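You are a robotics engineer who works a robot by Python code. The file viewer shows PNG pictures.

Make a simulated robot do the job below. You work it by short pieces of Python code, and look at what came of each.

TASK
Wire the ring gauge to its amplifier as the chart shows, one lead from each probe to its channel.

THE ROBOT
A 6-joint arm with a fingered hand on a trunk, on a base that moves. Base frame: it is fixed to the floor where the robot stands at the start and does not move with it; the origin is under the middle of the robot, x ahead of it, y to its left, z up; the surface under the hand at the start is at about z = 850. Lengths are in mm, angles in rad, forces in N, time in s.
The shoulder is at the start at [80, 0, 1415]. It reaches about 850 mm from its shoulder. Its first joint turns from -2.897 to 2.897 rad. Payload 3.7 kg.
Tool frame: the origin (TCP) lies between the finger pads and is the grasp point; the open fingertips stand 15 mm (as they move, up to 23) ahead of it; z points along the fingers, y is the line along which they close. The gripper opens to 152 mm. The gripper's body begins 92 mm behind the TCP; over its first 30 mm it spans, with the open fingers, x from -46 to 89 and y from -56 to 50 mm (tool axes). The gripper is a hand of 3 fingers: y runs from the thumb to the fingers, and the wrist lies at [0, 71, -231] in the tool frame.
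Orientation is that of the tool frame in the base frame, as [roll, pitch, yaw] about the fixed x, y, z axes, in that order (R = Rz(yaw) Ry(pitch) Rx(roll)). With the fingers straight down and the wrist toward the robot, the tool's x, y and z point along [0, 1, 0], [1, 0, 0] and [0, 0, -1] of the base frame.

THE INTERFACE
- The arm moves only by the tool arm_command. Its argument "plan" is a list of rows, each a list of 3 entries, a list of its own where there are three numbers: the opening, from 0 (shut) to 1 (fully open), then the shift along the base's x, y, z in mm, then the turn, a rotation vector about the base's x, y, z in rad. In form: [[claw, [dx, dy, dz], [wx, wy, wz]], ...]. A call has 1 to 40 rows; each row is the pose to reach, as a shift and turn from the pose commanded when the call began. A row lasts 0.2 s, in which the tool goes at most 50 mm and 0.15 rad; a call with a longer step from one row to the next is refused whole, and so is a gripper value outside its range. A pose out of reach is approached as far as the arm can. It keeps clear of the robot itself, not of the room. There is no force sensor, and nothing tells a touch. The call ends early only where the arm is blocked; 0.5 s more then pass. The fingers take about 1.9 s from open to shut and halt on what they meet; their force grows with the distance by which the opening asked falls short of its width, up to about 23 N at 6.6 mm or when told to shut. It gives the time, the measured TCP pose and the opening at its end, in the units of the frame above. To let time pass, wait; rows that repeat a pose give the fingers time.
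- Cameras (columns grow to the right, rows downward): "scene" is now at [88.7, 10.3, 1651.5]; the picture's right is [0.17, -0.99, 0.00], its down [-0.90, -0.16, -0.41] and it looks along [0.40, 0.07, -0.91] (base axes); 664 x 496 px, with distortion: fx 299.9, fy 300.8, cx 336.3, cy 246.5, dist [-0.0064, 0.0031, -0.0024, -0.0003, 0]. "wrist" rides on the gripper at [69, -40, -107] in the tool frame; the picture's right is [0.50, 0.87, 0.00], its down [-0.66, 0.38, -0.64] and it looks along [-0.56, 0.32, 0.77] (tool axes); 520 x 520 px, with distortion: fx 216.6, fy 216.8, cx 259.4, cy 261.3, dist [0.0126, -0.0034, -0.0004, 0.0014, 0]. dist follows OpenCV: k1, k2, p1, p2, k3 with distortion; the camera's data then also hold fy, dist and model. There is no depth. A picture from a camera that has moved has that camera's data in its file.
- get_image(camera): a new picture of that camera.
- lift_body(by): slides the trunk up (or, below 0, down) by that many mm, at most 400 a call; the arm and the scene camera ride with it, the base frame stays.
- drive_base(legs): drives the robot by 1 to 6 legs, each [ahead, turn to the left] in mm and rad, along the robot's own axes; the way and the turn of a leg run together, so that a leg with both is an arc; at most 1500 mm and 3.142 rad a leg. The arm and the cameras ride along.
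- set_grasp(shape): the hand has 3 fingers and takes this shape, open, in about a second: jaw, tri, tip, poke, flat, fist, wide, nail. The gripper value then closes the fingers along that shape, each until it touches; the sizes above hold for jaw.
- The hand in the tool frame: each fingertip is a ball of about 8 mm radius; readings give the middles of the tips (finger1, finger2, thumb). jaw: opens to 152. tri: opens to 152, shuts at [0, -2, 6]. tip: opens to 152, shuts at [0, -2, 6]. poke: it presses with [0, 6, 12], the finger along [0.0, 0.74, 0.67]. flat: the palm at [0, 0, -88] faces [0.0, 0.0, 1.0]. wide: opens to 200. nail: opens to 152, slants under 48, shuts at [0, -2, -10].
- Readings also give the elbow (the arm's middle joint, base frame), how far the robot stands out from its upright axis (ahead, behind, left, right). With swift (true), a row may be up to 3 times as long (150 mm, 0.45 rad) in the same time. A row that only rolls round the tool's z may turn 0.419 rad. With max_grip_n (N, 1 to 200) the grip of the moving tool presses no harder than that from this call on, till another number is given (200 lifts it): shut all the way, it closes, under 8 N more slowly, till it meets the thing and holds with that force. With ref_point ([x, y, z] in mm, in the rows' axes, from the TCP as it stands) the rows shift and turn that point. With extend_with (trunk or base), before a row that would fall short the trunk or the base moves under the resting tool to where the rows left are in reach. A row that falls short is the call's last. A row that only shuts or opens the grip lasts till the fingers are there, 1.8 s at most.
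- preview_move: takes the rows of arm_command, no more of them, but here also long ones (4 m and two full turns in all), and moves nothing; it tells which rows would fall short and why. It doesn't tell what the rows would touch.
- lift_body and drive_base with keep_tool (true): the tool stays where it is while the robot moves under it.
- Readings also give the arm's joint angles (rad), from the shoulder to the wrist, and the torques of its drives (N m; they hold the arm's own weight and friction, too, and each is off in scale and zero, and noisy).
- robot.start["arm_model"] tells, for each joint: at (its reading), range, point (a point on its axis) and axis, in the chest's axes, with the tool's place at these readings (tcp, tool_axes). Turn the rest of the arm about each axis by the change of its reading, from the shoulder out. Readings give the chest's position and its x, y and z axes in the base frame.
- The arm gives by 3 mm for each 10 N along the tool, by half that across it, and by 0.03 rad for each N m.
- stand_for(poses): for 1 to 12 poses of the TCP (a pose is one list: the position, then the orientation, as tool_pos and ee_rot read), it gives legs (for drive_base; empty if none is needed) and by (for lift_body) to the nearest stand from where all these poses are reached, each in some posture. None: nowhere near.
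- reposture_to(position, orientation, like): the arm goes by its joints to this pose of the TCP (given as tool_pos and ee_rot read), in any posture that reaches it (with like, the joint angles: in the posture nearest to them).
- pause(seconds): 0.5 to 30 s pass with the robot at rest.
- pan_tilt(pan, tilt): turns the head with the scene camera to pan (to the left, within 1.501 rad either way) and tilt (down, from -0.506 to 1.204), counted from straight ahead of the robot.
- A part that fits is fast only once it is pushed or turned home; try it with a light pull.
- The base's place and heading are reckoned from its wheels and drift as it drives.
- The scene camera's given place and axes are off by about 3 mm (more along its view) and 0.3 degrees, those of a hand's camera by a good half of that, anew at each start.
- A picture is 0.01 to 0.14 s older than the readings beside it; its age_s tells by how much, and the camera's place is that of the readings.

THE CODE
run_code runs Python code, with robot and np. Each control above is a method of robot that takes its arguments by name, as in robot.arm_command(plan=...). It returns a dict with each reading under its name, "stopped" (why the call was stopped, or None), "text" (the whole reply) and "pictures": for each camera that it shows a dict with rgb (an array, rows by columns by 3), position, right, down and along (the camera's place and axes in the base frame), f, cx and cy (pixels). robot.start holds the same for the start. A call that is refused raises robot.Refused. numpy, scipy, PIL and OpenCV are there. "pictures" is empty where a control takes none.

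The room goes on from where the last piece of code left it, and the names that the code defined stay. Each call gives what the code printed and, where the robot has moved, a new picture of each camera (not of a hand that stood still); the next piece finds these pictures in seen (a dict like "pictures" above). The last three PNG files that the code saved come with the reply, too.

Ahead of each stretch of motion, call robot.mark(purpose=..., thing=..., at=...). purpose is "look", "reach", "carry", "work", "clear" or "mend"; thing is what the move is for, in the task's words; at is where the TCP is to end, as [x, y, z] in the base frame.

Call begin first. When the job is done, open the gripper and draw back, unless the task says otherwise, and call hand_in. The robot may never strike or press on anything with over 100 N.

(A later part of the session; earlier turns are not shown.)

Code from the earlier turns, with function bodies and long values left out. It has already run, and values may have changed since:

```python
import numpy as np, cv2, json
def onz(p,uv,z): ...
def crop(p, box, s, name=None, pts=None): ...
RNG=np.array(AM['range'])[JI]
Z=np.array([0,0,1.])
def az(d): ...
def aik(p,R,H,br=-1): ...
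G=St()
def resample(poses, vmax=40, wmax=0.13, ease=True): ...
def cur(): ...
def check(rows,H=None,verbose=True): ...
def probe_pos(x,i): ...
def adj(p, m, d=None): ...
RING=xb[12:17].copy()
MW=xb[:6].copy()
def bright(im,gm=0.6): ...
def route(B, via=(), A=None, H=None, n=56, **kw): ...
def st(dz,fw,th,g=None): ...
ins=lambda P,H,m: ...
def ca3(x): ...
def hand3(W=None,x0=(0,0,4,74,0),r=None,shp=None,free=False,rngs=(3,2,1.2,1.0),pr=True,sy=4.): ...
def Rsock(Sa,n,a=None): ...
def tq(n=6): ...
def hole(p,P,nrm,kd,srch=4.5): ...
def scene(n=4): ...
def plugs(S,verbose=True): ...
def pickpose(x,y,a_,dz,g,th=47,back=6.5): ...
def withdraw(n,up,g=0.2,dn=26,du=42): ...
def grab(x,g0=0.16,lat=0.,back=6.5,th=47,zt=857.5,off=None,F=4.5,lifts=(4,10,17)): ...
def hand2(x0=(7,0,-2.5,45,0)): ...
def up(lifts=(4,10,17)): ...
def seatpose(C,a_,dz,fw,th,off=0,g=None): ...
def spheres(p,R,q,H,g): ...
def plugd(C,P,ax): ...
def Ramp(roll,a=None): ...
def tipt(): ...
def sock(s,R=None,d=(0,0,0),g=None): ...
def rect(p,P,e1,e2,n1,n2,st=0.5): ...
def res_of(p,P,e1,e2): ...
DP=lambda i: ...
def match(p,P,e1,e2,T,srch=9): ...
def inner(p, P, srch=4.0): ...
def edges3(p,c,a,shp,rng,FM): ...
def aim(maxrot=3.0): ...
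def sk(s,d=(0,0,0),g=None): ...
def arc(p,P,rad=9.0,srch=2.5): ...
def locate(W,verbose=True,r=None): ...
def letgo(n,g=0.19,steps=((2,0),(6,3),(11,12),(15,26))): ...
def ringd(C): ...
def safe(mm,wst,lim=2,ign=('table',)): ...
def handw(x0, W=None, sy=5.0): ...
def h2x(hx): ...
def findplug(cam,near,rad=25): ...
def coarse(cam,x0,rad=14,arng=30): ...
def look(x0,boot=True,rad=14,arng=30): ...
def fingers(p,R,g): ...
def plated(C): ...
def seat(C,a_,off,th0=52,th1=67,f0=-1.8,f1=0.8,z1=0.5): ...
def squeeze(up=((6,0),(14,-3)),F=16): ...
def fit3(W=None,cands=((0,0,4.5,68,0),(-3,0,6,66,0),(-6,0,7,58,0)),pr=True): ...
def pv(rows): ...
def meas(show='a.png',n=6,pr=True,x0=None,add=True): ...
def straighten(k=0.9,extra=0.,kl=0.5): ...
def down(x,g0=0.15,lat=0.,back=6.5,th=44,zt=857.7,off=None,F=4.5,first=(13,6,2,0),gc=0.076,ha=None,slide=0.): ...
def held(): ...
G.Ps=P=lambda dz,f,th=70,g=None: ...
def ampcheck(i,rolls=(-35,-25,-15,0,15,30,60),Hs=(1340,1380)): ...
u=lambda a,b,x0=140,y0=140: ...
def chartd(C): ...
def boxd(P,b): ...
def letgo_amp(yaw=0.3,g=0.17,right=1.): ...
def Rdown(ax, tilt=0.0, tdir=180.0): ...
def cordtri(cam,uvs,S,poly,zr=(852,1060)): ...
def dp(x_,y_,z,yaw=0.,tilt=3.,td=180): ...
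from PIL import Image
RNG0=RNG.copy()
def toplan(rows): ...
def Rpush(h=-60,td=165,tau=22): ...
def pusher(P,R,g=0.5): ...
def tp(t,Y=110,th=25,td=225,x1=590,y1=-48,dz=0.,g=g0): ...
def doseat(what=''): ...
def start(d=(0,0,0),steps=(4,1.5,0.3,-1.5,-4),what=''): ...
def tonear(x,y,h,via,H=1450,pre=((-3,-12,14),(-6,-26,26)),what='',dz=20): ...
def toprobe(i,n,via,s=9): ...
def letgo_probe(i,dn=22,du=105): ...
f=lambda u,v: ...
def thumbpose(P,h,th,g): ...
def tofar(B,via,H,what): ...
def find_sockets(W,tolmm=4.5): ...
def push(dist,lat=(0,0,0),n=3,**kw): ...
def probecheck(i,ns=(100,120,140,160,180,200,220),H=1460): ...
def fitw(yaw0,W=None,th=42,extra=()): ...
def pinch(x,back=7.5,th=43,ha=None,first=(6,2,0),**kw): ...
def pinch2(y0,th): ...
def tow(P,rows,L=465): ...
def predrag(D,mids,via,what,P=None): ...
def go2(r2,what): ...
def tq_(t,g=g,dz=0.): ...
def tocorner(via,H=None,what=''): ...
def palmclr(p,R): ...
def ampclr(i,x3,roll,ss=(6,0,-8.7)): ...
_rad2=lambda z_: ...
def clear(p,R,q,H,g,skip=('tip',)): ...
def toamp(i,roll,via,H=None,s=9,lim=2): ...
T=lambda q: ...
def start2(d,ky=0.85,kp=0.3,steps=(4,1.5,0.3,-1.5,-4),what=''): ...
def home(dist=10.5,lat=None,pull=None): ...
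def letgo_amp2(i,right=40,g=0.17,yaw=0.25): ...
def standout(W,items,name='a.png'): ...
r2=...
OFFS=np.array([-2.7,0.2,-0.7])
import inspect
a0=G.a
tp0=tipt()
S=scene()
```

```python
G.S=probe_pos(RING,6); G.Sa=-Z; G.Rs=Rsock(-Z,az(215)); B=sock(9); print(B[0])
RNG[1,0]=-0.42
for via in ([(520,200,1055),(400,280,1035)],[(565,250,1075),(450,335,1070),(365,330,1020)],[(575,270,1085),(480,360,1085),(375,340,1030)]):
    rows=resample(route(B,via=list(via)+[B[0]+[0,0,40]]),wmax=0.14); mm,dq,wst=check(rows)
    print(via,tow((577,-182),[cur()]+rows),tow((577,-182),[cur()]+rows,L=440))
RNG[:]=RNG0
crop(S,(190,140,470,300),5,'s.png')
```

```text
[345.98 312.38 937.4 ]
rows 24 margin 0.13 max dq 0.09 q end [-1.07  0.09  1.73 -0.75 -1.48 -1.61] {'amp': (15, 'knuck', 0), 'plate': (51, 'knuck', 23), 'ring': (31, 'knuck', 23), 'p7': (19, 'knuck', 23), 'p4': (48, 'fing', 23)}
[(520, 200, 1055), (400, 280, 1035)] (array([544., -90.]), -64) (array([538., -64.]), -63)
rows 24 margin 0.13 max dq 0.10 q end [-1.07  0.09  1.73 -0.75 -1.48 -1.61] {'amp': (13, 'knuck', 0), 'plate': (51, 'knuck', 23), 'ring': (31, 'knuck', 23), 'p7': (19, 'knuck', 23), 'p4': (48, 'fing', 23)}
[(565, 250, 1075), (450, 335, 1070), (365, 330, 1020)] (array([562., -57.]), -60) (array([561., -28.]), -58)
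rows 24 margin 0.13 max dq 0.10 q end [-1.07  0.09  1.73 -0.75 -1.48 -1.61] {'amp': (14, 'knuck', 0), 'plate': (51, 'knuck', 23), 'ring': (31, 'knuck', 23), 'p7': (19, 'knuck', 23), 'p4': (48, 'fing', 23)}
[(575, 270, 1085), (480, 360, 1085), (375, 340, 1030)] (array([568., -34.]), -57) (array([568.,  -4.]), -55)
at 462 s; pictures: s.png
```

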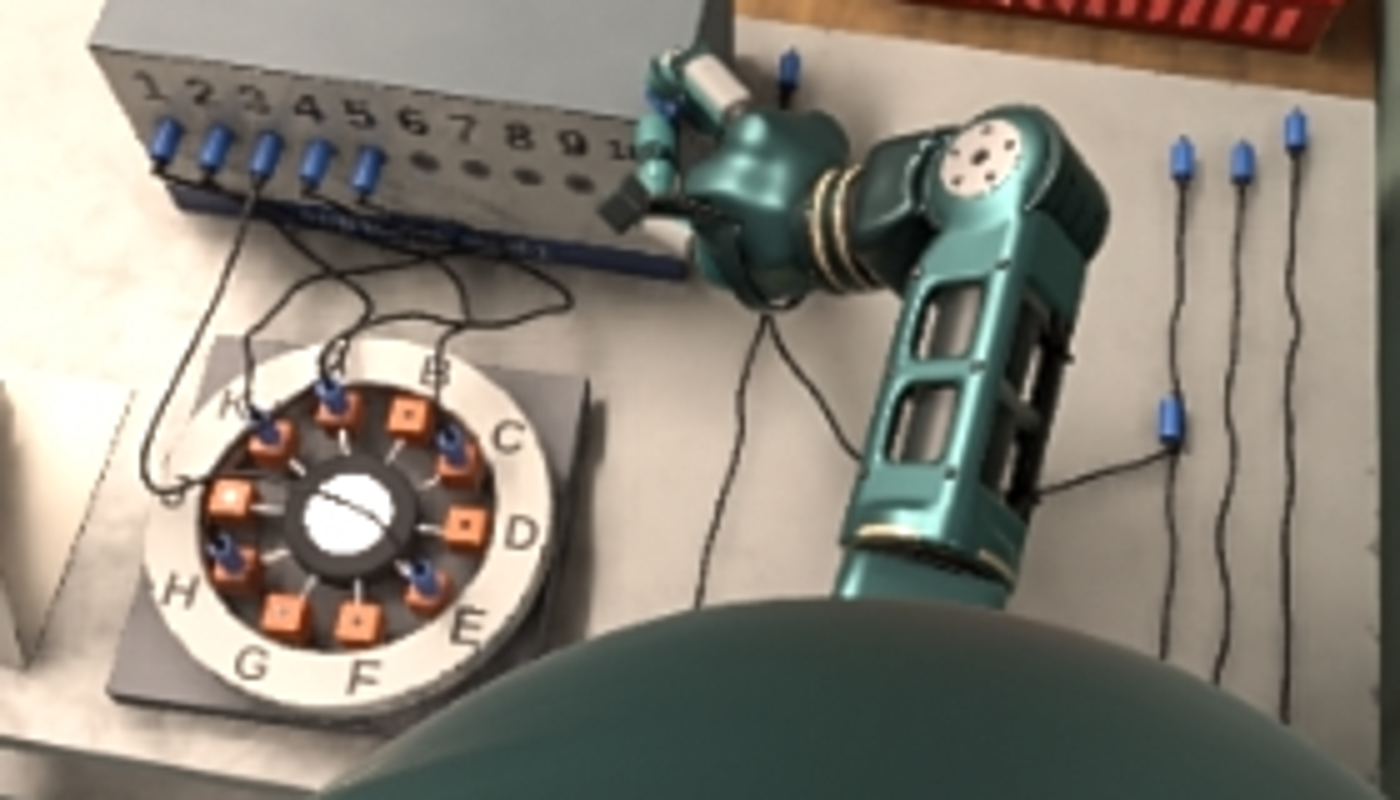

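```python
e=toprobe(6,215,[(560,245,1075),(450,330,1075),(365,328,1030)])
```

```text
rows 24 margin 0.12 max dq 0.10 q end [-1.07  0.09  1.73 -0.75 -1.48 -1.61] {'amp': (13, 'knuck', 0), 'plate': (51, 'knuck', 23), 'ring': (31, 'knuck', 23), 'p7': (19, 'knuck', 23), 'p4': (48, 'fing', 23)}
every row is in reach
to probe t 467.1 pos [342.9 314.3 933.5] err [-3.08  1.92 -3.9 ] rot err [-0.13 -0.25 -0.17] gap 14.0 H 1456.2 q [-1.08  0.09  1.73 -0.76 -1.48 -1.59]
   tips [[13.3, -0.0, 6.1], [-5.6, 10.1, 4.1], [-6.8, -11.9, 4.9]] pinch 22.0 gap 14.0 tq [0.82, 7.59, 1.92, 3.86, -0.61, 0.69, 0.25]
  x3 [ 1.42 -0.53  4.78 76.32 -2.29] res 0.21 n 50/51 tipdist [11.49 12.73 13.83] pin tip [ 7.63 -1.58 31.51] 
  locate p1 p5 p6 arc 0 sd [0.26 0.27 0.25] res 5.7 tool-cmd [-3.31  1.01 -3.29]
  tip-socket [-2.49  2.57  5.16] axis off 4.1 deg [ 0.02  0.07 -1.  ]
  px [448.6 165.5] at 817 -255 az -2
  px [222.4 167.8] at 677 507 az 8
  px [232.4 169.2] at 677 472 az 8
  px [242.3 170.6] at 677 437 az 1
  px [426.1 171.3] at 779 -180 az -3
  px [252.4 172. ] at 677 401 az 3
  px [437.8 171.6] at 785 -219 az -4
  px [262.9 173.5] at 677 364 az 5
  px [355.3 206. ] at 604 37 az 1
at 467 s; pictures: scene, wrist, a.png, s.png
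```

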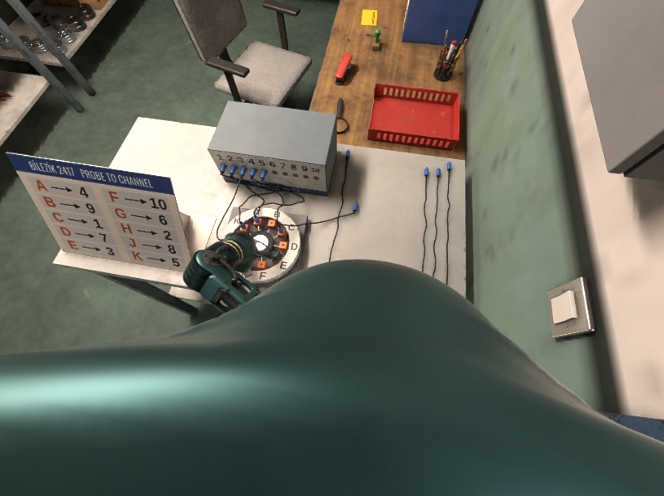

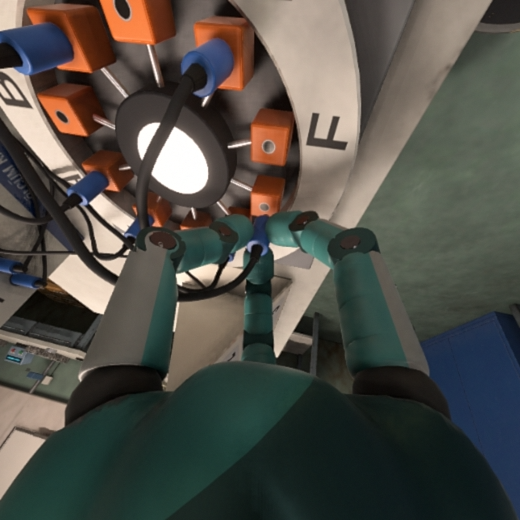

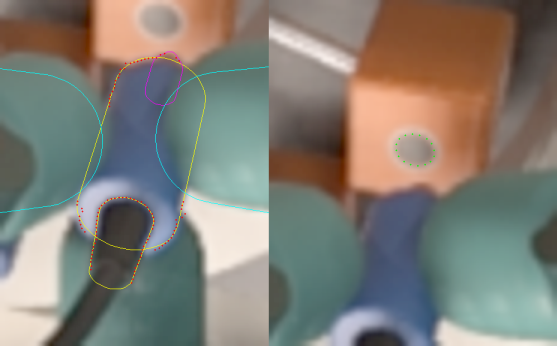

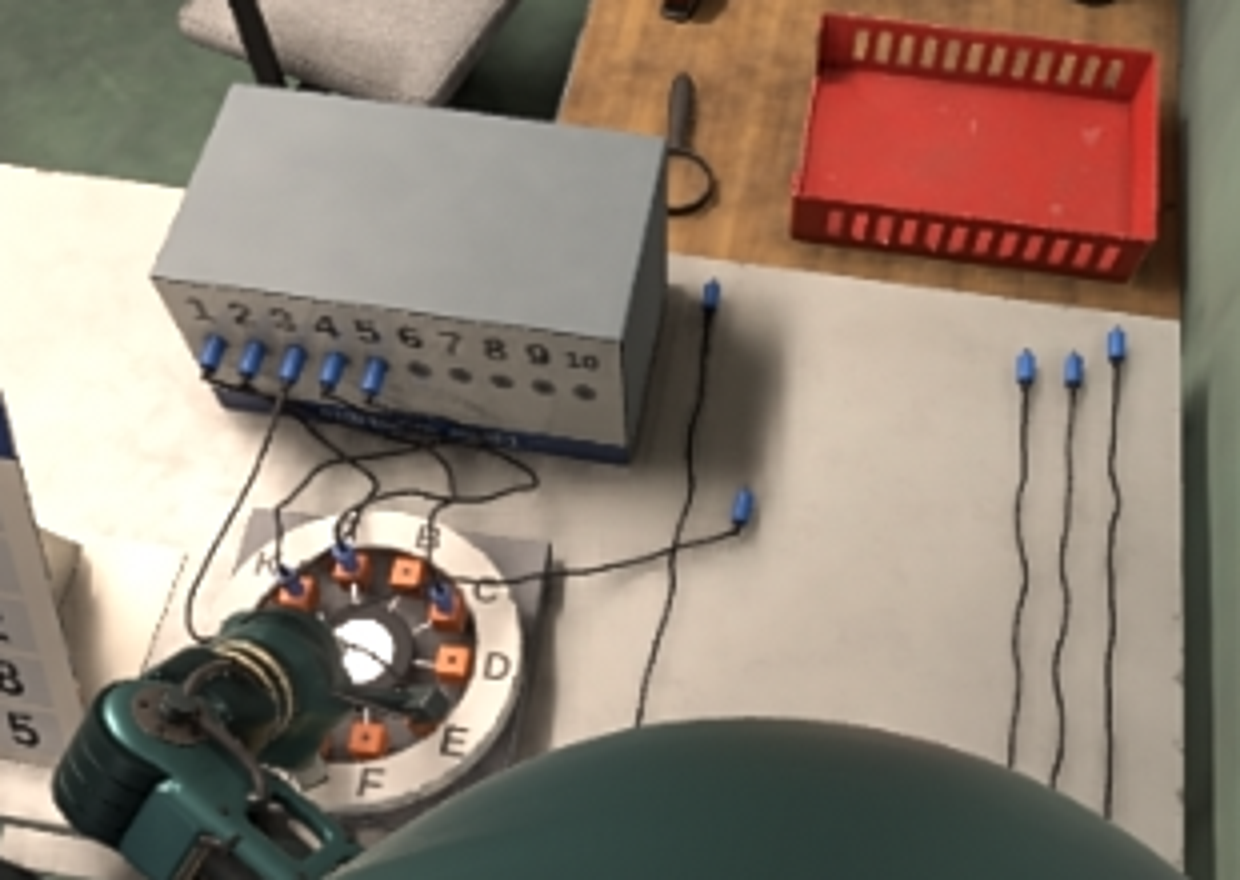

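```python
e=start(what='plug into probe G')
```

```text
rows 8 margin 0.49 max dq 0.02 q end [-1.06  0.12  1.65 -0.76 -1.47 -1.61] {'table': (59, 'knuck', 7), 'plate': (37, 'knuck', 7), 'ring': (17, 'knuck', 7), 'p7': (14, 'knuck', 7), 'p4': (43, 'fing', 7)}
in t 469.0 pos [346.  312.2 927.3] err [-3.    0.84 -1.03] rot err [-0.04  0.04 -0.15] gap 14.0 H 1456.2 q [-1.07  0.12  1.67 -0.75 -1.49 -1.61]
   tips [[13.3, -0.0, 6.1], [-5.3, 8.2, 3.9], [-6.8, -11.9, 4.9]] pinch 20.2 gap 14.0 tq [0.69, 7.1, 2.0, 3.68, -0.41, 0.51, 0.24]
  x3 [ 1.64 -0.88  4.18 78.07 -1.14] res 0.20 n 54/50 tipdist [11.38 12.52 13.67] pin tip [ 6.95 -1.39 31.12] 
  locate p1 p5 arc 0 sd [0.24 0.25 0.31] res 1.2 tool-cmd [-3.67  1.   -0.11]
  tip-socket [-0.21  0.56 -0.27] axis off 3.4 deg [ 0.01  0.06 -1.  ]
at 469 s; pictures: scene, wrist, a.png
```

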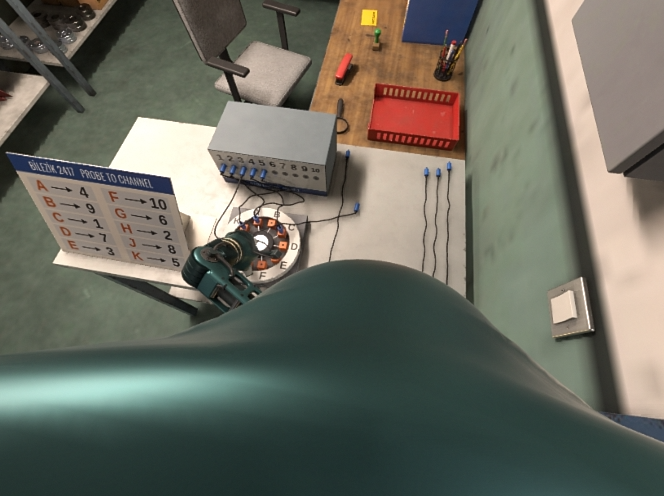

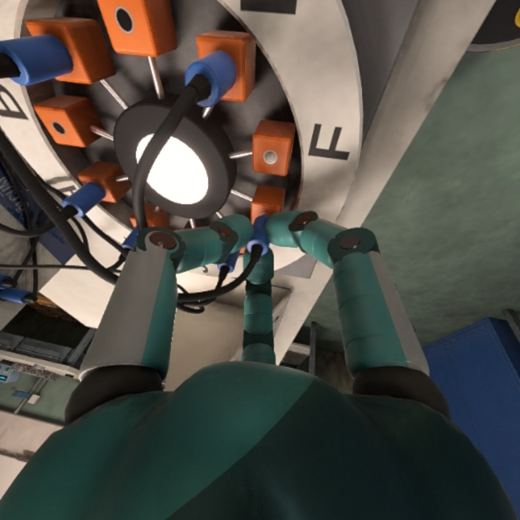

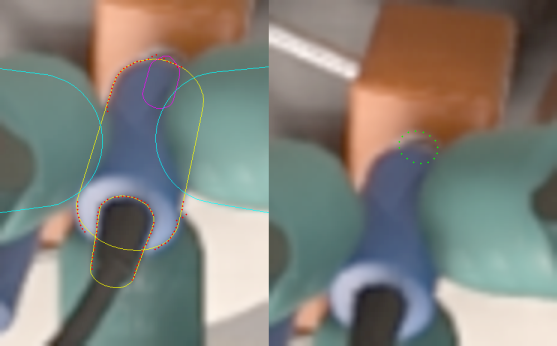

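```python
G.off=G.off+np.array([0,0,1.5])
print(home(11.5))
```

```text
push t 470.2 pos [346.1 312.8 920.4] err [-3.01  1.72  3.57] rot err [ 0.18 -0.18 -0.06] gap 14.1 H 1457.6 q [-1.07  0.12  1.64 -0.76 -1.46 -1.59]
   tips [[14.2, -0.0, 4.6], [-5.3, 8.2, 3.9], [-6.2, -10.6, 5.7]] pinch 19.0 gap 14.1 tq [0.65, 5.75, 1.71, 1.67, 0.29, 0.29, 0.14]
  x3 [ 1.51 -0.92  3.29 77.83 -0.82] res 0.19 n 55/51 tipdist [11.5  12.5  13.54] pin tip [ 6.74 -1.28 30.23] 
  locate p1 arc 0 sd [0.7  0.41 0.59] res 0.2 tool-cmd [-3.72  0.4   2.14]
  tip-socket [-0.06 -0.18 -8.59] axis off 3.7 deg [ 0.01  0.06 -1.  ]
  depth 8.6, give 3.9
push t 471.1 pos [345.8 311.5 918.6] err [-3.31  0.42 -4.45] rot err [ 0.1   0.22 -0.03] gap 13.5 H 1456.5 q [-1.07  0.12  1.64 -0.75 -1.47 -1.6 ]
   tips [[13.3, 0.2, 6.1], [-5.3, 8.2, 3.9], [-6.4, -11.8, 4.6]] pinch 20.0 gap 13.5 tq [1.65, 7.92, 1.84, 4.44, -1.09, 0.58, 0.16]
  x3 [ 1.46 -0.84  4.45 77.88 -0.47] res 0.19 n 53/49 tipdist [11.55 12.42 13.56] pin tip [ 6.9  -1.06 31.37] 
  locate p1 arc 0 sd [0.67 0.38 0.56] res 0.1 tool-cmd [-2.68  0.91 -3.59]
  tip-socket [ 0.76  0.53 -9.23] axis off 3.8 deg [ 0.    0.07 -1.  ]
  pulled: depth 9.2, give -1.8
True
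at 471 s; pictures: scene, wrist, a.png
```

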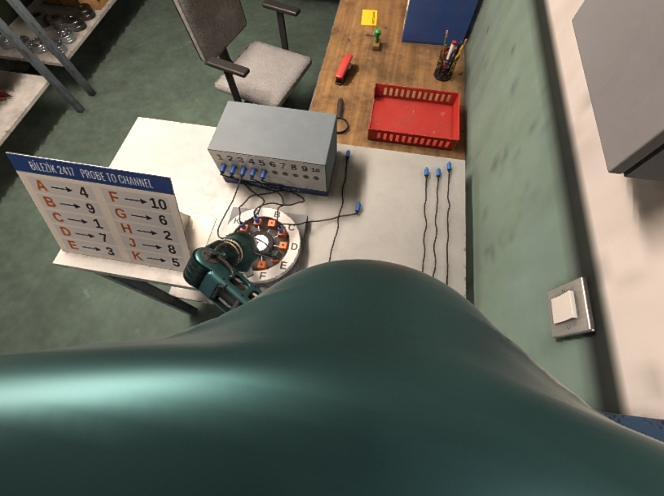

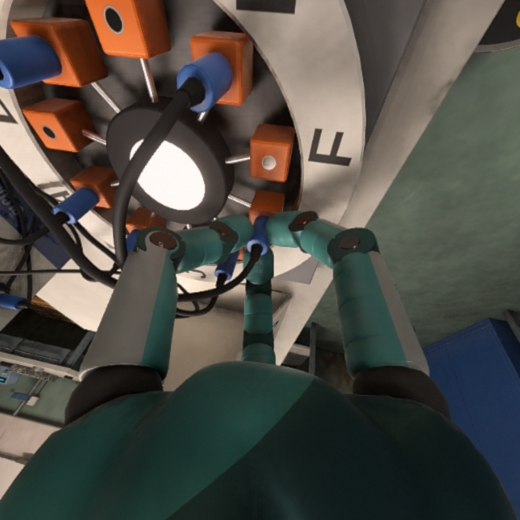

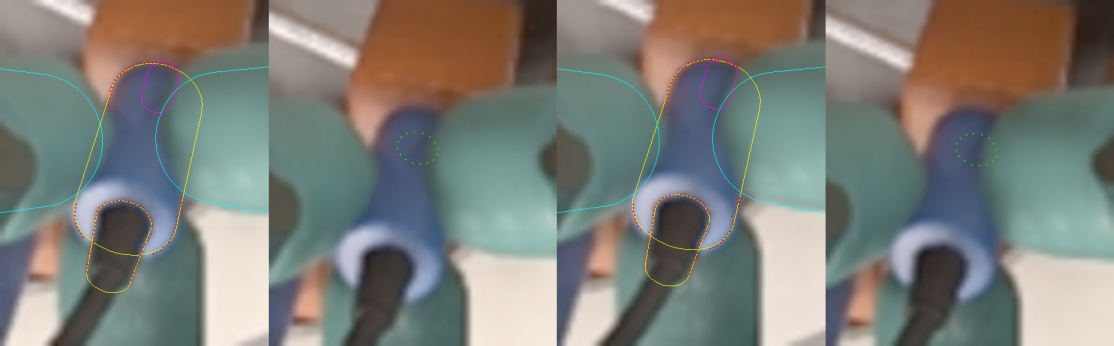

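```python
pl=letgo_probe(6)
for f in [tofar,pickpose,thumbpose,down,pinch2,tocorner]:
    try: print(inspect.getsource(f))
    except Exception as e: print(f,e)
```

```text
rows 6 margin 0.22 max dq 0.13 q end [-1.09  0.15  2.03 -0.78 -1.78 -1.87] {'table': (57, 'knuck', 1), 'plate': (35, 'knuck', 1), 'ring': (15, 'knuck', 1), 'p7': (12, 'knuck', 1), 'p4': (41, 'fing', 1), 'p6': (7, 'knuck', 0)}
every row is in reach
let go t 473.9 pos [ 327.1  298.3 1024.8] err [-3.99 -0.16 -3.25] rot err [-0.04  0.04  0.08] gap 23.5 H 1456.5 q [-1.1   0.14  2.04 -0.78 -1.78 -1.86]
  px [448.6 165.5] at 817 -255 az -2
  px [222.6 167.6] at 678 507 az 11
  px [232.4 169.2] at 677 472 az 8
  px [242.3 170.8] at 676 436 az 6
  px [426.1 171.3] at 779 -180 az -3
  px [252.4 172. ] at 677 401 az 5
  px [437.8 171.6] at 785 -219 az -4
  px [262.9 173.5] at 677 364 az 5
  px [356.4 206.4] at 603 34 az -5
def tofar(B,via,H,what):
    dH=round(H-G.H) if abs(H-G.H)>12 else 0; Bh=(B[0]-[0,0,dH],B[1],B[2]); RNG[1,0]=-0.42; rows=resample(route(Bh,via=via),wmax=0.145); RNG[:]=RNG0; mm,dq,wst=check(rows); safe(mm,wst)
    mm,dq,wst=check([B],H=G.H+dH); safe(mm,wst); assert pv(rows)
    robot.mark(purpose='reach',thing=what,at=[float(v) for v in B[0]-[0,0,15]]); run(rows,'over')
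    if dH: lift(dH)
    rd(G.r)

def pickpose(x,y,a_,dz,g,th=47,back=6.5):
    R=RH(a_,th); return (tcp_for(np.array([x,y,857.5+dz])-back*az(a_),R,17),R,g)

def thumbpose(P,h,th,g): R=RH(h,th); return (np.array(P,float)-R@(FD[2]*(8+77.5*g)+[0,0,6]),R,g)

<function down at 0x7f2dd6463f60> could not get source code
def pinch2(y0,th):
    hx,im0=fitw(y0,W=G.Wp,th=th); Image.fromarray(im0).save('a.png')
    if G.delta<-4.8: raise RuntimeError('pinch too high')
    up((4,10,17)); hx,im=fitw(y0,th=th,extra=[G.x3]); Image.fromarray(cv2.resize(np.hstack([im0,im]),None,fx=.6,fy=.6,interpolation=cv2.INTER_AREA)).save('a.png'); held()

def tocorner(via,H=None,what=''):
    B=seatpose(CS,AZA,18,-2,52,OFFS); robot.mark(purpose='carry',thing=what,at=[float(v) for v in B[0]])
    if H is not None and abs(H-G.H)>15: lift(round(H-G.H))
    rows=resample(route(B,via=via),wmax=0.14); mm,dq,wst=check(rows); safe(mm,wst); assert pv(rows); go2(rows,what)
at 474 s; pictures: scene, wrist, s.png
```

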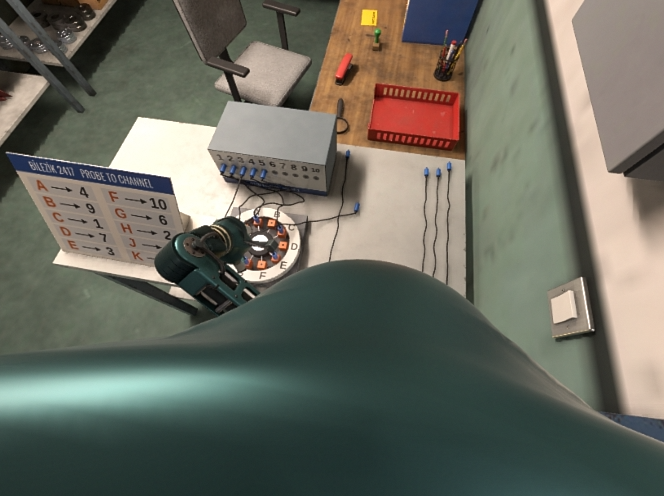

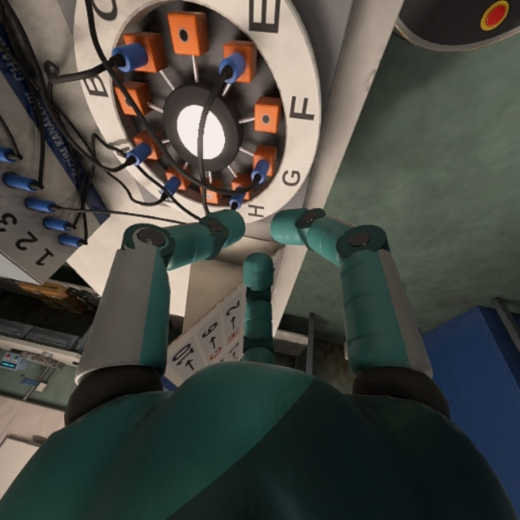

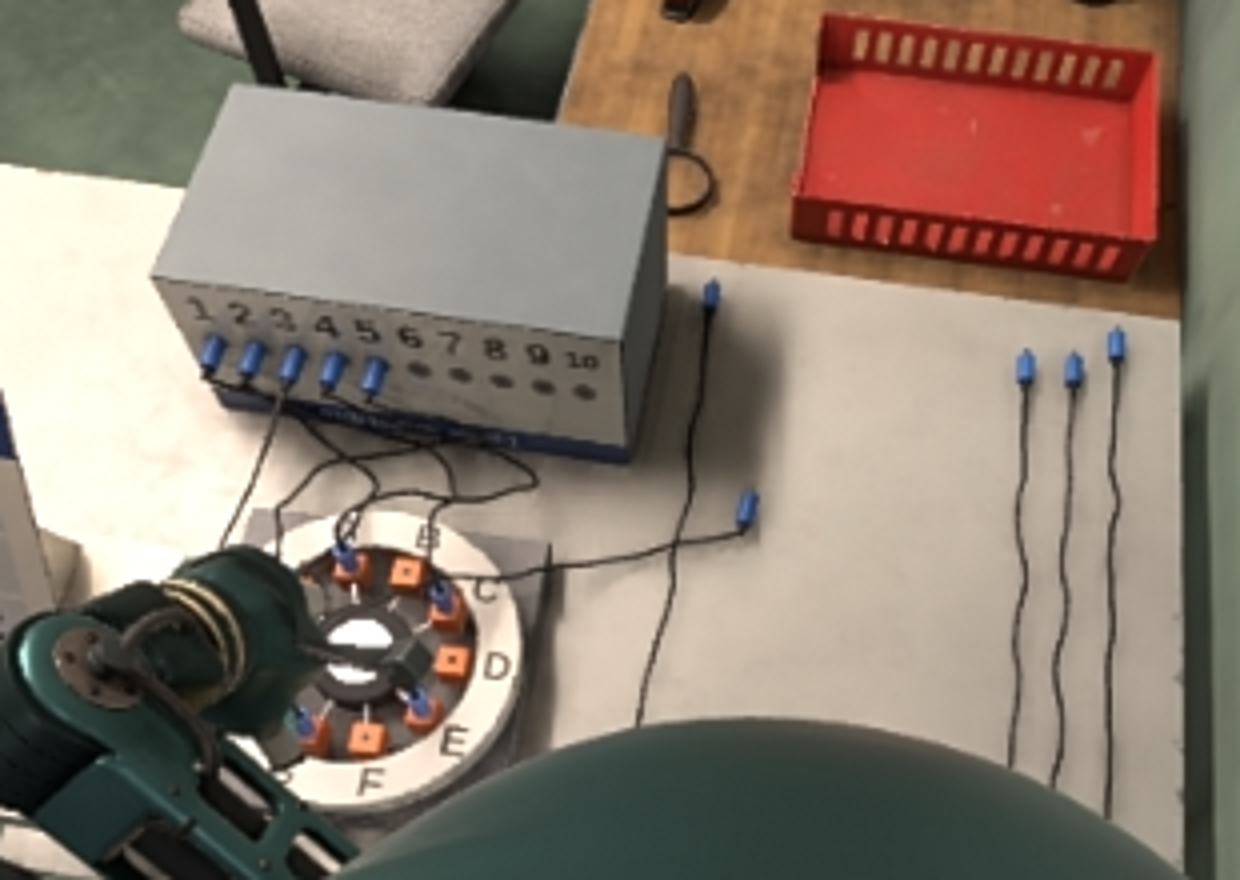

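```python
for h in (5,-5,-15,-30,-45):
  for H in (1456,1400,1350):
    B=pickpose(603,34,h,0,0.15,th=43,back=8.6); q,m=aik(B[0],B[1],H); print(h,H,round(m,2),q,{k:v for k,v in clear(B[0],B[1],q,H,0.15).items() if v[0]<30})
```

```text
(x, g0=0.15, lat=0.0, back=6.5, th=44, zt=857.7, off=None, F=4.5, first=(13, 6, 2, 0), gc=0.076, ha=None, slide=0.0)
5 1456 0.55 [ 0.1   0.32  1.06  0.69 -1.24  0.45] {'table': (0, 'knuck')}
5 1400 0.58 [ 0.1   0.29  1.34  0.65 -1.43  0.6 ] {'table': (0, 'knuck')}
5 1350 0.43 [ 0.1   0.29  1.52  0.64 -1.58  0.71] {'table': (0, 'knuck')}
-5 1456 0.63 [ 0.04  0.28  1.13  0.65 -1.12  0.66] {'table': (0, 'knuck'), 'p4': (20, 'palm'), 'p6': (20, 'palm')}
-5 1400 0.7 [ 0.04  0.25  1.39  0.6  -1.31  0.8 ] {'table': (0, 'knuck'), 'p4': (20, 'palm'), 'p6': (20, 'palm')}
-5 1350 0.54 [ 0.04  0.25  1.58  0.58 -1.47  0.91] {'table': (0, 'knuck'), 'p4': (20, 'palm'), 'p6': (20, 'palm')}
-15 1456 0.68 [-0.03  0.26  1.16  0.57 -0.99  0.89] {'table': (0, 'knuck'), 'p7': (20, 'palm'), 'p4': (20, 'palm'), 'p6': (20, 'palm'), 'p2': (20, 'palm')}
-15 1400 0.82 [-0.03  0.23  1.42  0.51 -1.19  1.03] {'table': (0, 'knuck'), 'p7': (20, 'palm'), 'p4': (20, 'palm'), 'p6': (20, 'palm'), 'p2': (20, 'palm')}
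-15 1350 0.65 [-0.03  0.23  1.61  0.48 -1.35  1.12] {'table': (0, 'knuck'), 'p7': (20, 'palm'), 'p4': (20, 'palm'), 'p6': (20, 'palm'), 'p2': (20, 'palm')}
-30 1456 0.66 [-0.13  0.26  1.15  0.37 -0.82  1.3 ] {'amp': (18, 'cam'), 'table': (0, 'knuck'), 'p0': (20, 'palm'), 'p2': (20, 'palm'), 'p9': (20, 'palm')}
-30 1400 0.97 [-0.13  0.23  1.41  0.31 -1.04  1.4 ] {'amp': (18, 'cam'), 'table': (0, 'knuck'), 'p0': (20, 'palm'), 'p2': (20, 'palm'), 'p9': (20, 'palm')}
-30 1350 0.79 [-0.13  0.24  1.6   0.29 -1.22  1.46] {'amp': (18, 'cam'), 'table': (0, 'knuck'), 'p0': (20, 'palm'), 'p2': (20, 'palm'), 'p9': (20, 'palm')}
-45 1456 0.55 [-0.23  0.32  1.06  0.08 -0.71  1.79] {'amp': (-2, 'cam'), 'table': (0, 'knuck')}
-45 1400 0.93 [-0.23  0.28  1.34  0.06 -0.95  1.81] {'amp': (-2, 'cam'), 'table': (0, 'knuck')}
-45 1350 0.87 [-0.23  0.29  1.53  0.06 -1.14  1.82] {'amp': (-2, 'cam'), 'table': (0, 'knuck')}
at 474 s; pictures: none, as the robot has not moved
```

```python
B=pickpose(603,34,-6,17,0.15,th=44)
tofar(B,[(400,190,1045),(520,60,985),B[0]+[-4,0,35]],G.H,'second plug of the lead from probe G')
x,im=look([603,34,-4]); Image.fromarray(im).save('a.png')
```

```text
rows 28 margin 0.20 max dq 0.13 q end [ 0.03  0.26  1.22  0.63 -1.14  0.71] {'amp': (56, 'cam', 27), 'table': (17, 'knuck', 27), 'p4': (20, 'palm', 25), 'p6': (20, 'palm', 26)}
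rows 1 margin 0.75 max dq 0.00 q end [ 0.03  0.26  1.22  0.63 -1.14  0.71] {'amp': (56, 'cam', 0), 'table': (17, 'knuck', 0), 'p4': (20, 'palm', 0), 'p6': (20, 'palm', 0)}
every row is in reach
over t 479.9 pos [595.4  36.2 881.8] err [-2.86  1.7  -3.14] rot err [0.06 0.01 0.07] gap 22.3 H 1456.5 q [ 0.03  0.25  1.22  0.63 -1.13  0.71]
   tips [[19.2, 0.9, 6.1], [-10.0, 17.4, 5.7], [-9.7, -16.4, 5.5]] pinch 33.9 gap 22.3 tq [1.49, 8.73, 1.85, 4.06, 0.9, 0.69, 0.06]
  coarse [599.7   32.81  -6.2 ] lying [599.68  32.38  -5.06] res 0.23 n 91 implied-cmd [-4.62  1.31 -3.55]
at 480 s; pictures: scene, wrist, a.png
```

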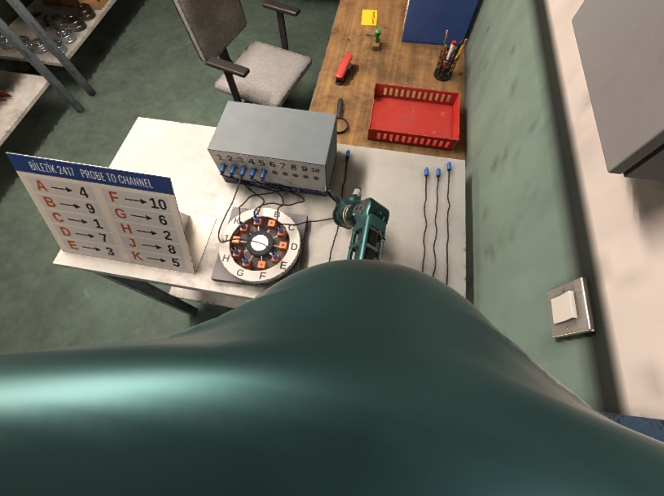

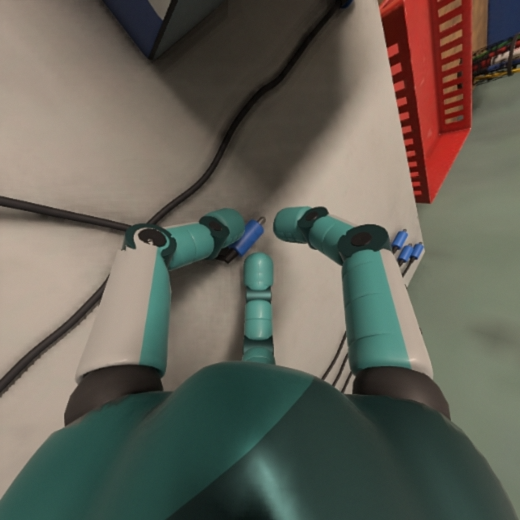

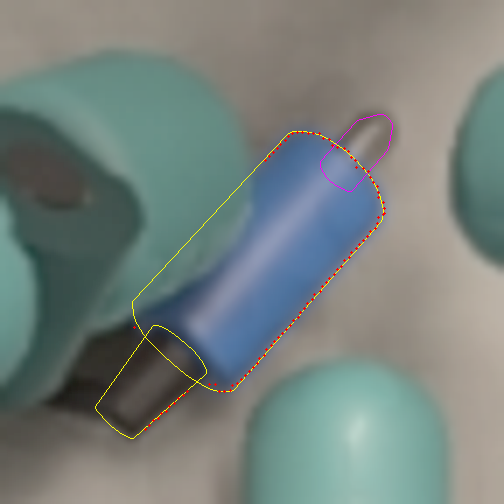

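```python
cam=adj(G.W,MW)
for uv in [(222,260),(217,258),(120,224),(60,213),(0,202)]:
    print(uv,[onz(cam,uv,z).round(1) for z in (853,858,870)])
im=bright(crop(cam,(90,180,310,310),5),0.6); Image.fromarray(im).save('a.png')
for ha in (-5,-15):
    B=pickpose(599.7,32.4,ha,0,0.15,th=43,back=8.6); C,r_=fingers(B[0],B[1],0.15); print(len(C)); print(np.c_[C,r_][C[:,2]<880].round(1))
```

```text
(222, 260) [array([576.6,  34.1, 853. ]), array([575.8,  36.9, 858. ]), array([573.8,  43.5, 870. ])]
(217, 258) [array([575.3,  38.2, 853. ]), array([574.6,  40.8, 858. ]), array([572.7,  47.1, 870. ])]
(120, 224) [array([555.1,  95.3, 853. ]), array([555.1,  95.8, 858. ]), array([555. ,  97.1, 870. ])]
(60, 213) [array([543.4, 115.4, 853. ]), array([543.7, 115.1, 858. ]), array([544.7, 114.7, 870. ])]
(0, 202) [array([534.3, 130.9, 853. ]), array([535. , 130.1, 858. ]), array([536.7, 128.2, 870. ])]
60
[[611.5  31.4 877.    8.5]
 [588.5  16.3 856.8   8.5]
 [585.7  14.2 857.6   9. ]
 [583.   12.2 858.4   9.5]
 [580.2  10.1 859.2  10. ]
 [580.2  10.1 859.2  10. ]
 [577.5   8.1 860.   10.2]
 [574.8   6.1 860.8  10.3]
 [572.    4.  861.7  10.5]
 [572.    4.  861.7  10.5]
 [567.5   2.3 864.6  10.5]
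 [563.    0.7 867.5  10.5]
 [558.3  -1.  870.6  10.5]
 [558.3  -1.  870.6  10.5]
 [553.8  -2.6 873.5  11. ]
 [549.3  -4.3 876.5  11.5]
 [544.7  -6.  879.5  12. ]
 [544.7  -6.  879.5  12. ]
 [591.4  50.2 856.8   8.5]
 [589.1  52.7 857.6   9. ]
 [586.8  55.2 858.4   9.5]
 [584.4  57.7 859.2  10. ]
 [584.4  57.7 859.2  10. ]
 [582.1  60.2 860.   10.2]
 [579.8  62.7 860.8  10.3]
 [577.4  65.2 861.7  10.5]
 [577.4  65.2 861.7  10.5]
 [573.2  67.6 864.6  10.5]
 [569.1  70.  867.5  10.5]
 [564.8  72.5 870.6  10.5]
 [564.8  72.5 870.6  10.5]
 [560.6  74.9 873.5  11. ]
 [556.5  77.3 876.5  11.5]
 [552.2  79.7 879.5  12. ]
 [552.2  79.7 879.5  12. ]]
60
[[611.1  29.3 877.    8.5]
 [585.8  18.5 856.8   8.5]
 [582.8  16.9 857.6   9. ]
 [579.8  15.4 858.4   9.5]
 [576.7  13.8 859.2  10. ]
 [576.7  13.8 859.2  10. ]
 [573.6  12.3 860.   10.2]
 [570.6  10.8 860.8  10.3]
 [567.5   9.2 861.7  10.5]
 [567.5   9.2 861.7  10.5]
 [562.8   8.4 864.6  10.5]
 [558.    7.5 867.5  10.5]
 [553.2   6.7 870.6  10.5]
 [553.2   6.7 870.6  10.5]
 [548.5   5.8 873.5  11. ]
 [543.7   5.  876.5  11.5]
 [538.9   4.2 879.5  12. ]
 [538.9   4.2 879.5  12. ]
 [594.7  51.4 856.8   8.5]
 [592.8  54.2 857.6   9. ]
 [590.9  57.1 858.4   9.5]
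 [589.   60.  859.2  10. ]
 [589.   60.  859.2  10. ]
 [587.2  62.8 860.   10.2]
 [585.3  65.7 860.8  10.3]
 [583.4  68.6 861.7  10.5]
 [583.4  68.6 861.7  10.5]
 [579.7  71.7 864.6  10.5]
 [576.1  74.8 867.5  10.5]
 [572.3  77.9 870.6  10.5]
 [572.3  77.9 870.6  10.5]
 [568.6  81.  873.5  11. ]
 [564.9  84.1 876.5  11.5]
 [561.1  87.3 879.5  12. ]
 [561.1  87.3 879.5  12. ]]
at 480 s; pictures: a.png
```

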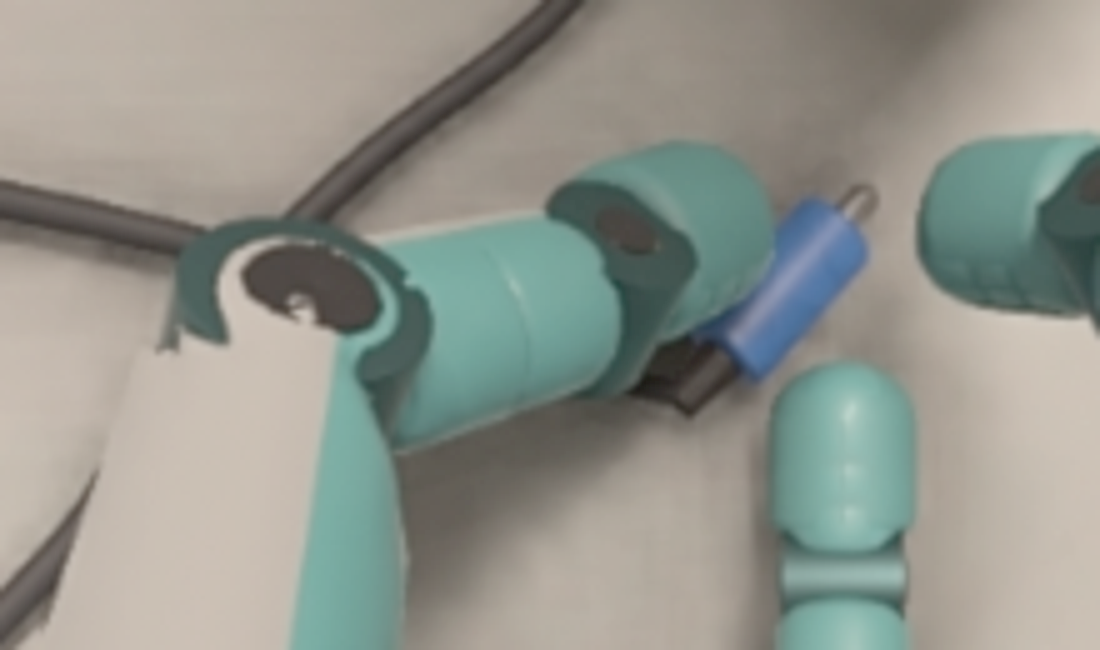

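```python
robot.mark(purpose='reach',thing='second plug of the lead from probe G',at=[593.,33.,868.])
pinch(x,back=8.3,th=43,ha=-12,first=(10,5,2,0))
```

```text
pinch t 482.0 pos [593.5  33.7 868.8] err [-4.05  2.23 -2.3 ] rot err [ 0.11 -0.15 -0.02] gap 15.8 H 1456.6 q [ 0.    0.25  1.17  0.6  -1.04  0.82]
   tips [[10.4, 0.1, 4.1], [-7.9, 13.0, 5.6], [-8.2, -13.6, 4.6]] pinch 26.6 gap 15.8 tq [0.85, 8.0, 1.93, 3.7, 0.35, 0.36, 0.15]
  x3 [-9.42 -0.19  9.05 41.61 -6.65] res 0.23 n 49/34 tipdist [14.73 13.25 13.47] delta -1.6 back 8.6 pin [13.27 -3.73 26.16]
lift t 483.1 pos [594.2  31.7 884.4] err [-3.35  0.23 -3.7 ] rot err [-0.05 -0.03 -0.15] gap 14.1 H 1456.5 q [ 0.    0.24  1.25  0.58 -1.1   0.86]
   tips [[11.4, 0.1, 3.9], [-7.7, 13.6, 6.0], [-8.2, -13.0, 6.4]] pinch 26.5 gap 14.1 tq [0.84, 8.94, 2.21, 4.48, 0.6, 0.64, 0.17]
  x3 [-11.81   0.71  11.6   41.61  -6.6 ] res 0.17 n 53/31 tipdist [17.02 13.42 13.4 ] delta -2.4 back 8.6 pin [12.77 -3.09 27.84]
at 483 s; pictures: scene, wrist, a.png
```

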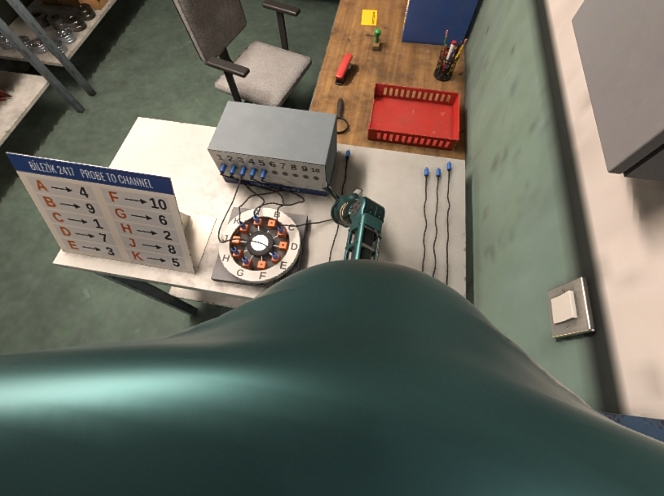

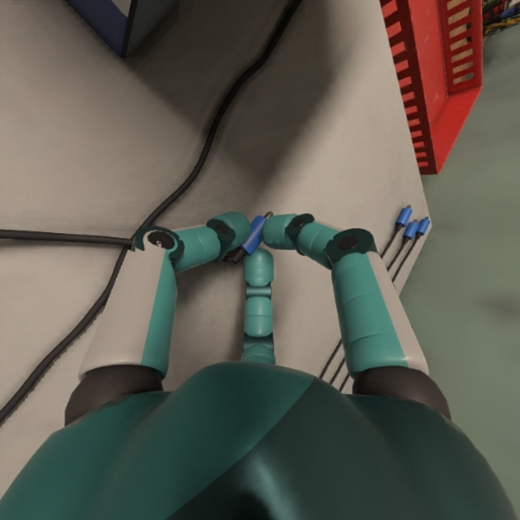

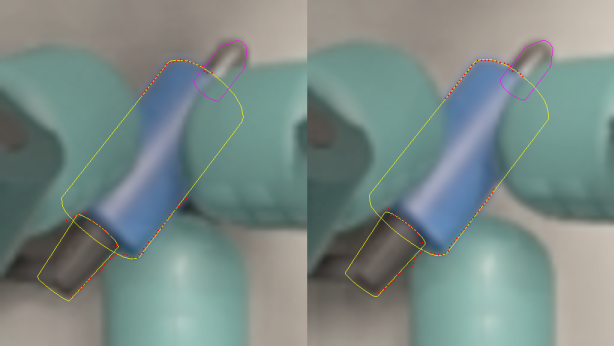

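```python
tocorner(via=[(580,32,965),(590,85,1040)],what='second plug of the lead from probe G')
print(OFFS)
```

```text
rows 9 margin 0.16 max dq 0.19 q end [ 0.03  0.52  1.3   0.79 -1.82  0.24] {'amp': (18, 'knuck', 8), 'table': (38, 'knuck', 0), 'p7': (20, 'palm', 0), 'p4': (20, 'palm', 0), 'p6': (20, 'palm', 0), 'p2': (20, 'palm', 0)}
every row is in reach
to corner t 485.3 pos [ 622.6  135.7 1035.9] err [-3.42  1.81 -2.99] rot err [ 0.16 -0.07  0.33] gap 13.2 H 1456.1 q [ 0.03  0.51  1.31  0.79 -1.82  0.23]
   tips [[10.3, -0.2, 4.4], [-7.7, 13.6, 6.0], [-8.2, -13.0, 6.4]] pinch 26.5 gap 13.2 tq [0.82, 10.93, 1.7, 4.54, 1.16, 0.52, 0.15]
  x3 [-11.33   0.29  11.15  42.66  -4.39] res 0.27 n 49/36 tipdist [15.84 13.68 13.14] delta -2.1 back 8.5 pin [12.62 -2.2  28.06]
[-3.89  1.84 -2.  ]
[-2.7  0.2 -0.7]
at 485 s; pictures: scene, wrist, b.png
```

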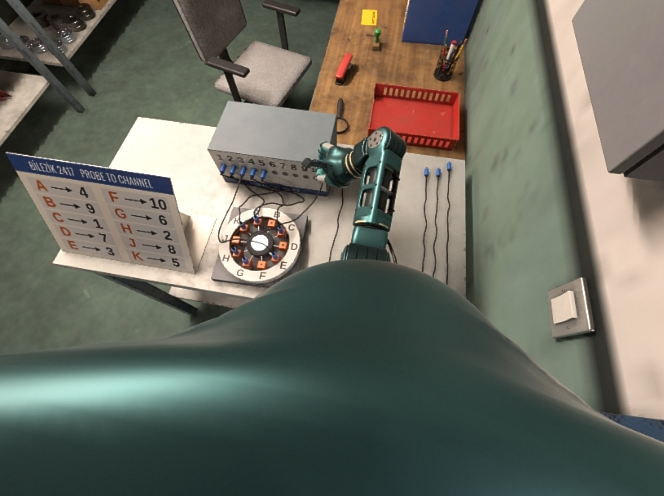

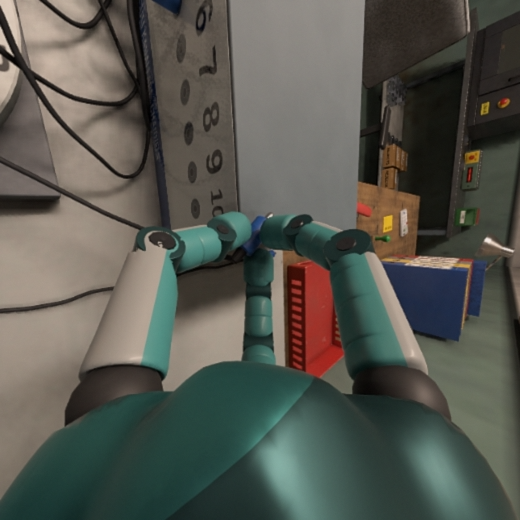

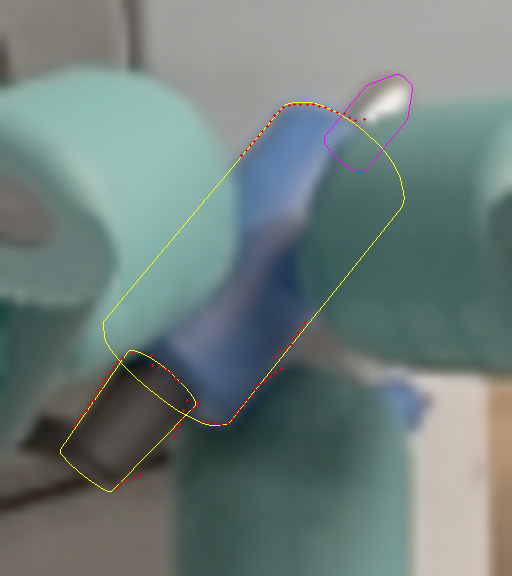

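```python
OFFS=np.array([-3.1,0.7,-0.7]); doseat('second plug of the lead from probe G')
ampcheck(5,(-30,-25,-18,-10,0),(1400,1456))
for roll in (-30,-25,-18,-10,0):
    x3=G.x3.copy(); print(roll,ampclr(5,x3,roll),end=' '); x3[3]+=4; print(ampclr(5,x3,roll))
```

```text
touch t 486.3 pos [ 621.   133.6 1028.1] err [-5.44  0.19 -1.58] rot err [ 0.28 -0.19  0.15] gap 12.6 H 1456.3 q [ 0.04  0.5   1.29  0.79 -1.78  0.2 ]
press t 487.6 pos [ 624.5  133.8 1019.8] err [-1.83  0.48  0.11] rot err [-0.11 -0.31  0.1 ] gap 15.0 H 1456.2 q [ 0.1   0.4   1.22  0.96 -1.58 -0.11]
   tips [[16.9, -0.2, 6.8], [-6.8, 11.8, 5.7], [-7.5, -12.8, 4.6]] pinch 24.6 gap 15.0 tq [0.69, 9.53, 1.69, 2.88, 0.92, 0.36, 0.17]
  x3 [ 1.52 -0.7   3.66 68.42 -9.24] res 0.27 n 70/52 tipdist [14.08 14.05 14.89] pin tip [10.65 -4.74 29.09] 
squeeze t 489.0 pos [ 620.9  132.2 1032.9] err [-3.14  0.81 -1.49] rot err [-0.27  0.01 -0.07] gap 13.7 H 1456.2 q [ 0.1   0.39  1.29  0.96 -1.62 -0.06]
   tips [[13.2, 0.2, 5.9], [-6.1, 10.9, 4.7], [-6.5, -10.6, 5.2]] pinch 21.5 gap 13.7 tq [1.16, 10.89, 2.07, 4.05, 1.44, 0.45, 0.01]
  x3 [ 1.37 -0.44  3.29 72.39 -6.01] res 0.25 n 51/52 tipdist [11.34 12.79 12.68] pin tip [ 8.83 -3.03 29.5 ] 
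roll -30 | g0.00 nb 10.0 panel 4.1 | g0.16 nb 12.4 panel 1.8 m [0.48, 0.12] q [-0.54 -0.88  1.52] {'ring': (18, 'fing'), 'p0': (-4, 'palm'), 'p2': (20, 'palm'), 'p9': (13, 'flange')}
roll -25 | g0.00 nb 8.0 panel 4.1 | g0.16 nb 10.1 panel 1.8 m [0.54, 0.18] q [-0.48 -0.84  1.53] {'ring': (21, 'fing'), 'p0': (0, 'palm'), 'p2': (20, 'palm'), 'p9': (18, 'flange')}
roll -18 | g0.00 nb 4.9 panel 4.1 | g0.16 nb 6.8 panel 1.8 m [0.62, 0.25] q [-0.39 -0.78  1.53] {'p0': (2, 'palm'), 'p2': (20, 'palm'), 'p9': (20, 'palm')}
roll -10 | g0.00 nb 1.4 panel 4.1 | g0.16 nb 2.8 panel 1.8 m [0.69, 0.32] q [-0.29 -0.7   1.52] {'p0': (4, 'palm'), 'p2': (20, 'palm'), 'p9': (20, 'palm')}
roll   0 | g0.00 nb -2.9 panel 4.0 | g0.16 nb -2.4 panel 1.8 m [0.75, 0.37] q [-0.14 -0.58  1.5 ] {'p0': (8, 'palm'), 'p2': (20, 'palm'), 'p9': (20, 'palm')}
-30 {'A': -10.3, 'K': 8.8} {'A': -17.0, 'K': 6.6}
-25 {'A': -6.8, 'K': 11.6} {'A': -15.0, 'K': 8.0}
-18 {'A': -3.7, 'K': 15.4} {'A': -11.2, 'K': 11.4}
-10 {'A': 0.4, 'K': 19.5} {'A': -7.4, 'K': 14.7}
0 {'A': 3.7} {'A': -3.3, 'K': 19.1}
at 489 s; pictures: scene, wrist, a.png
```

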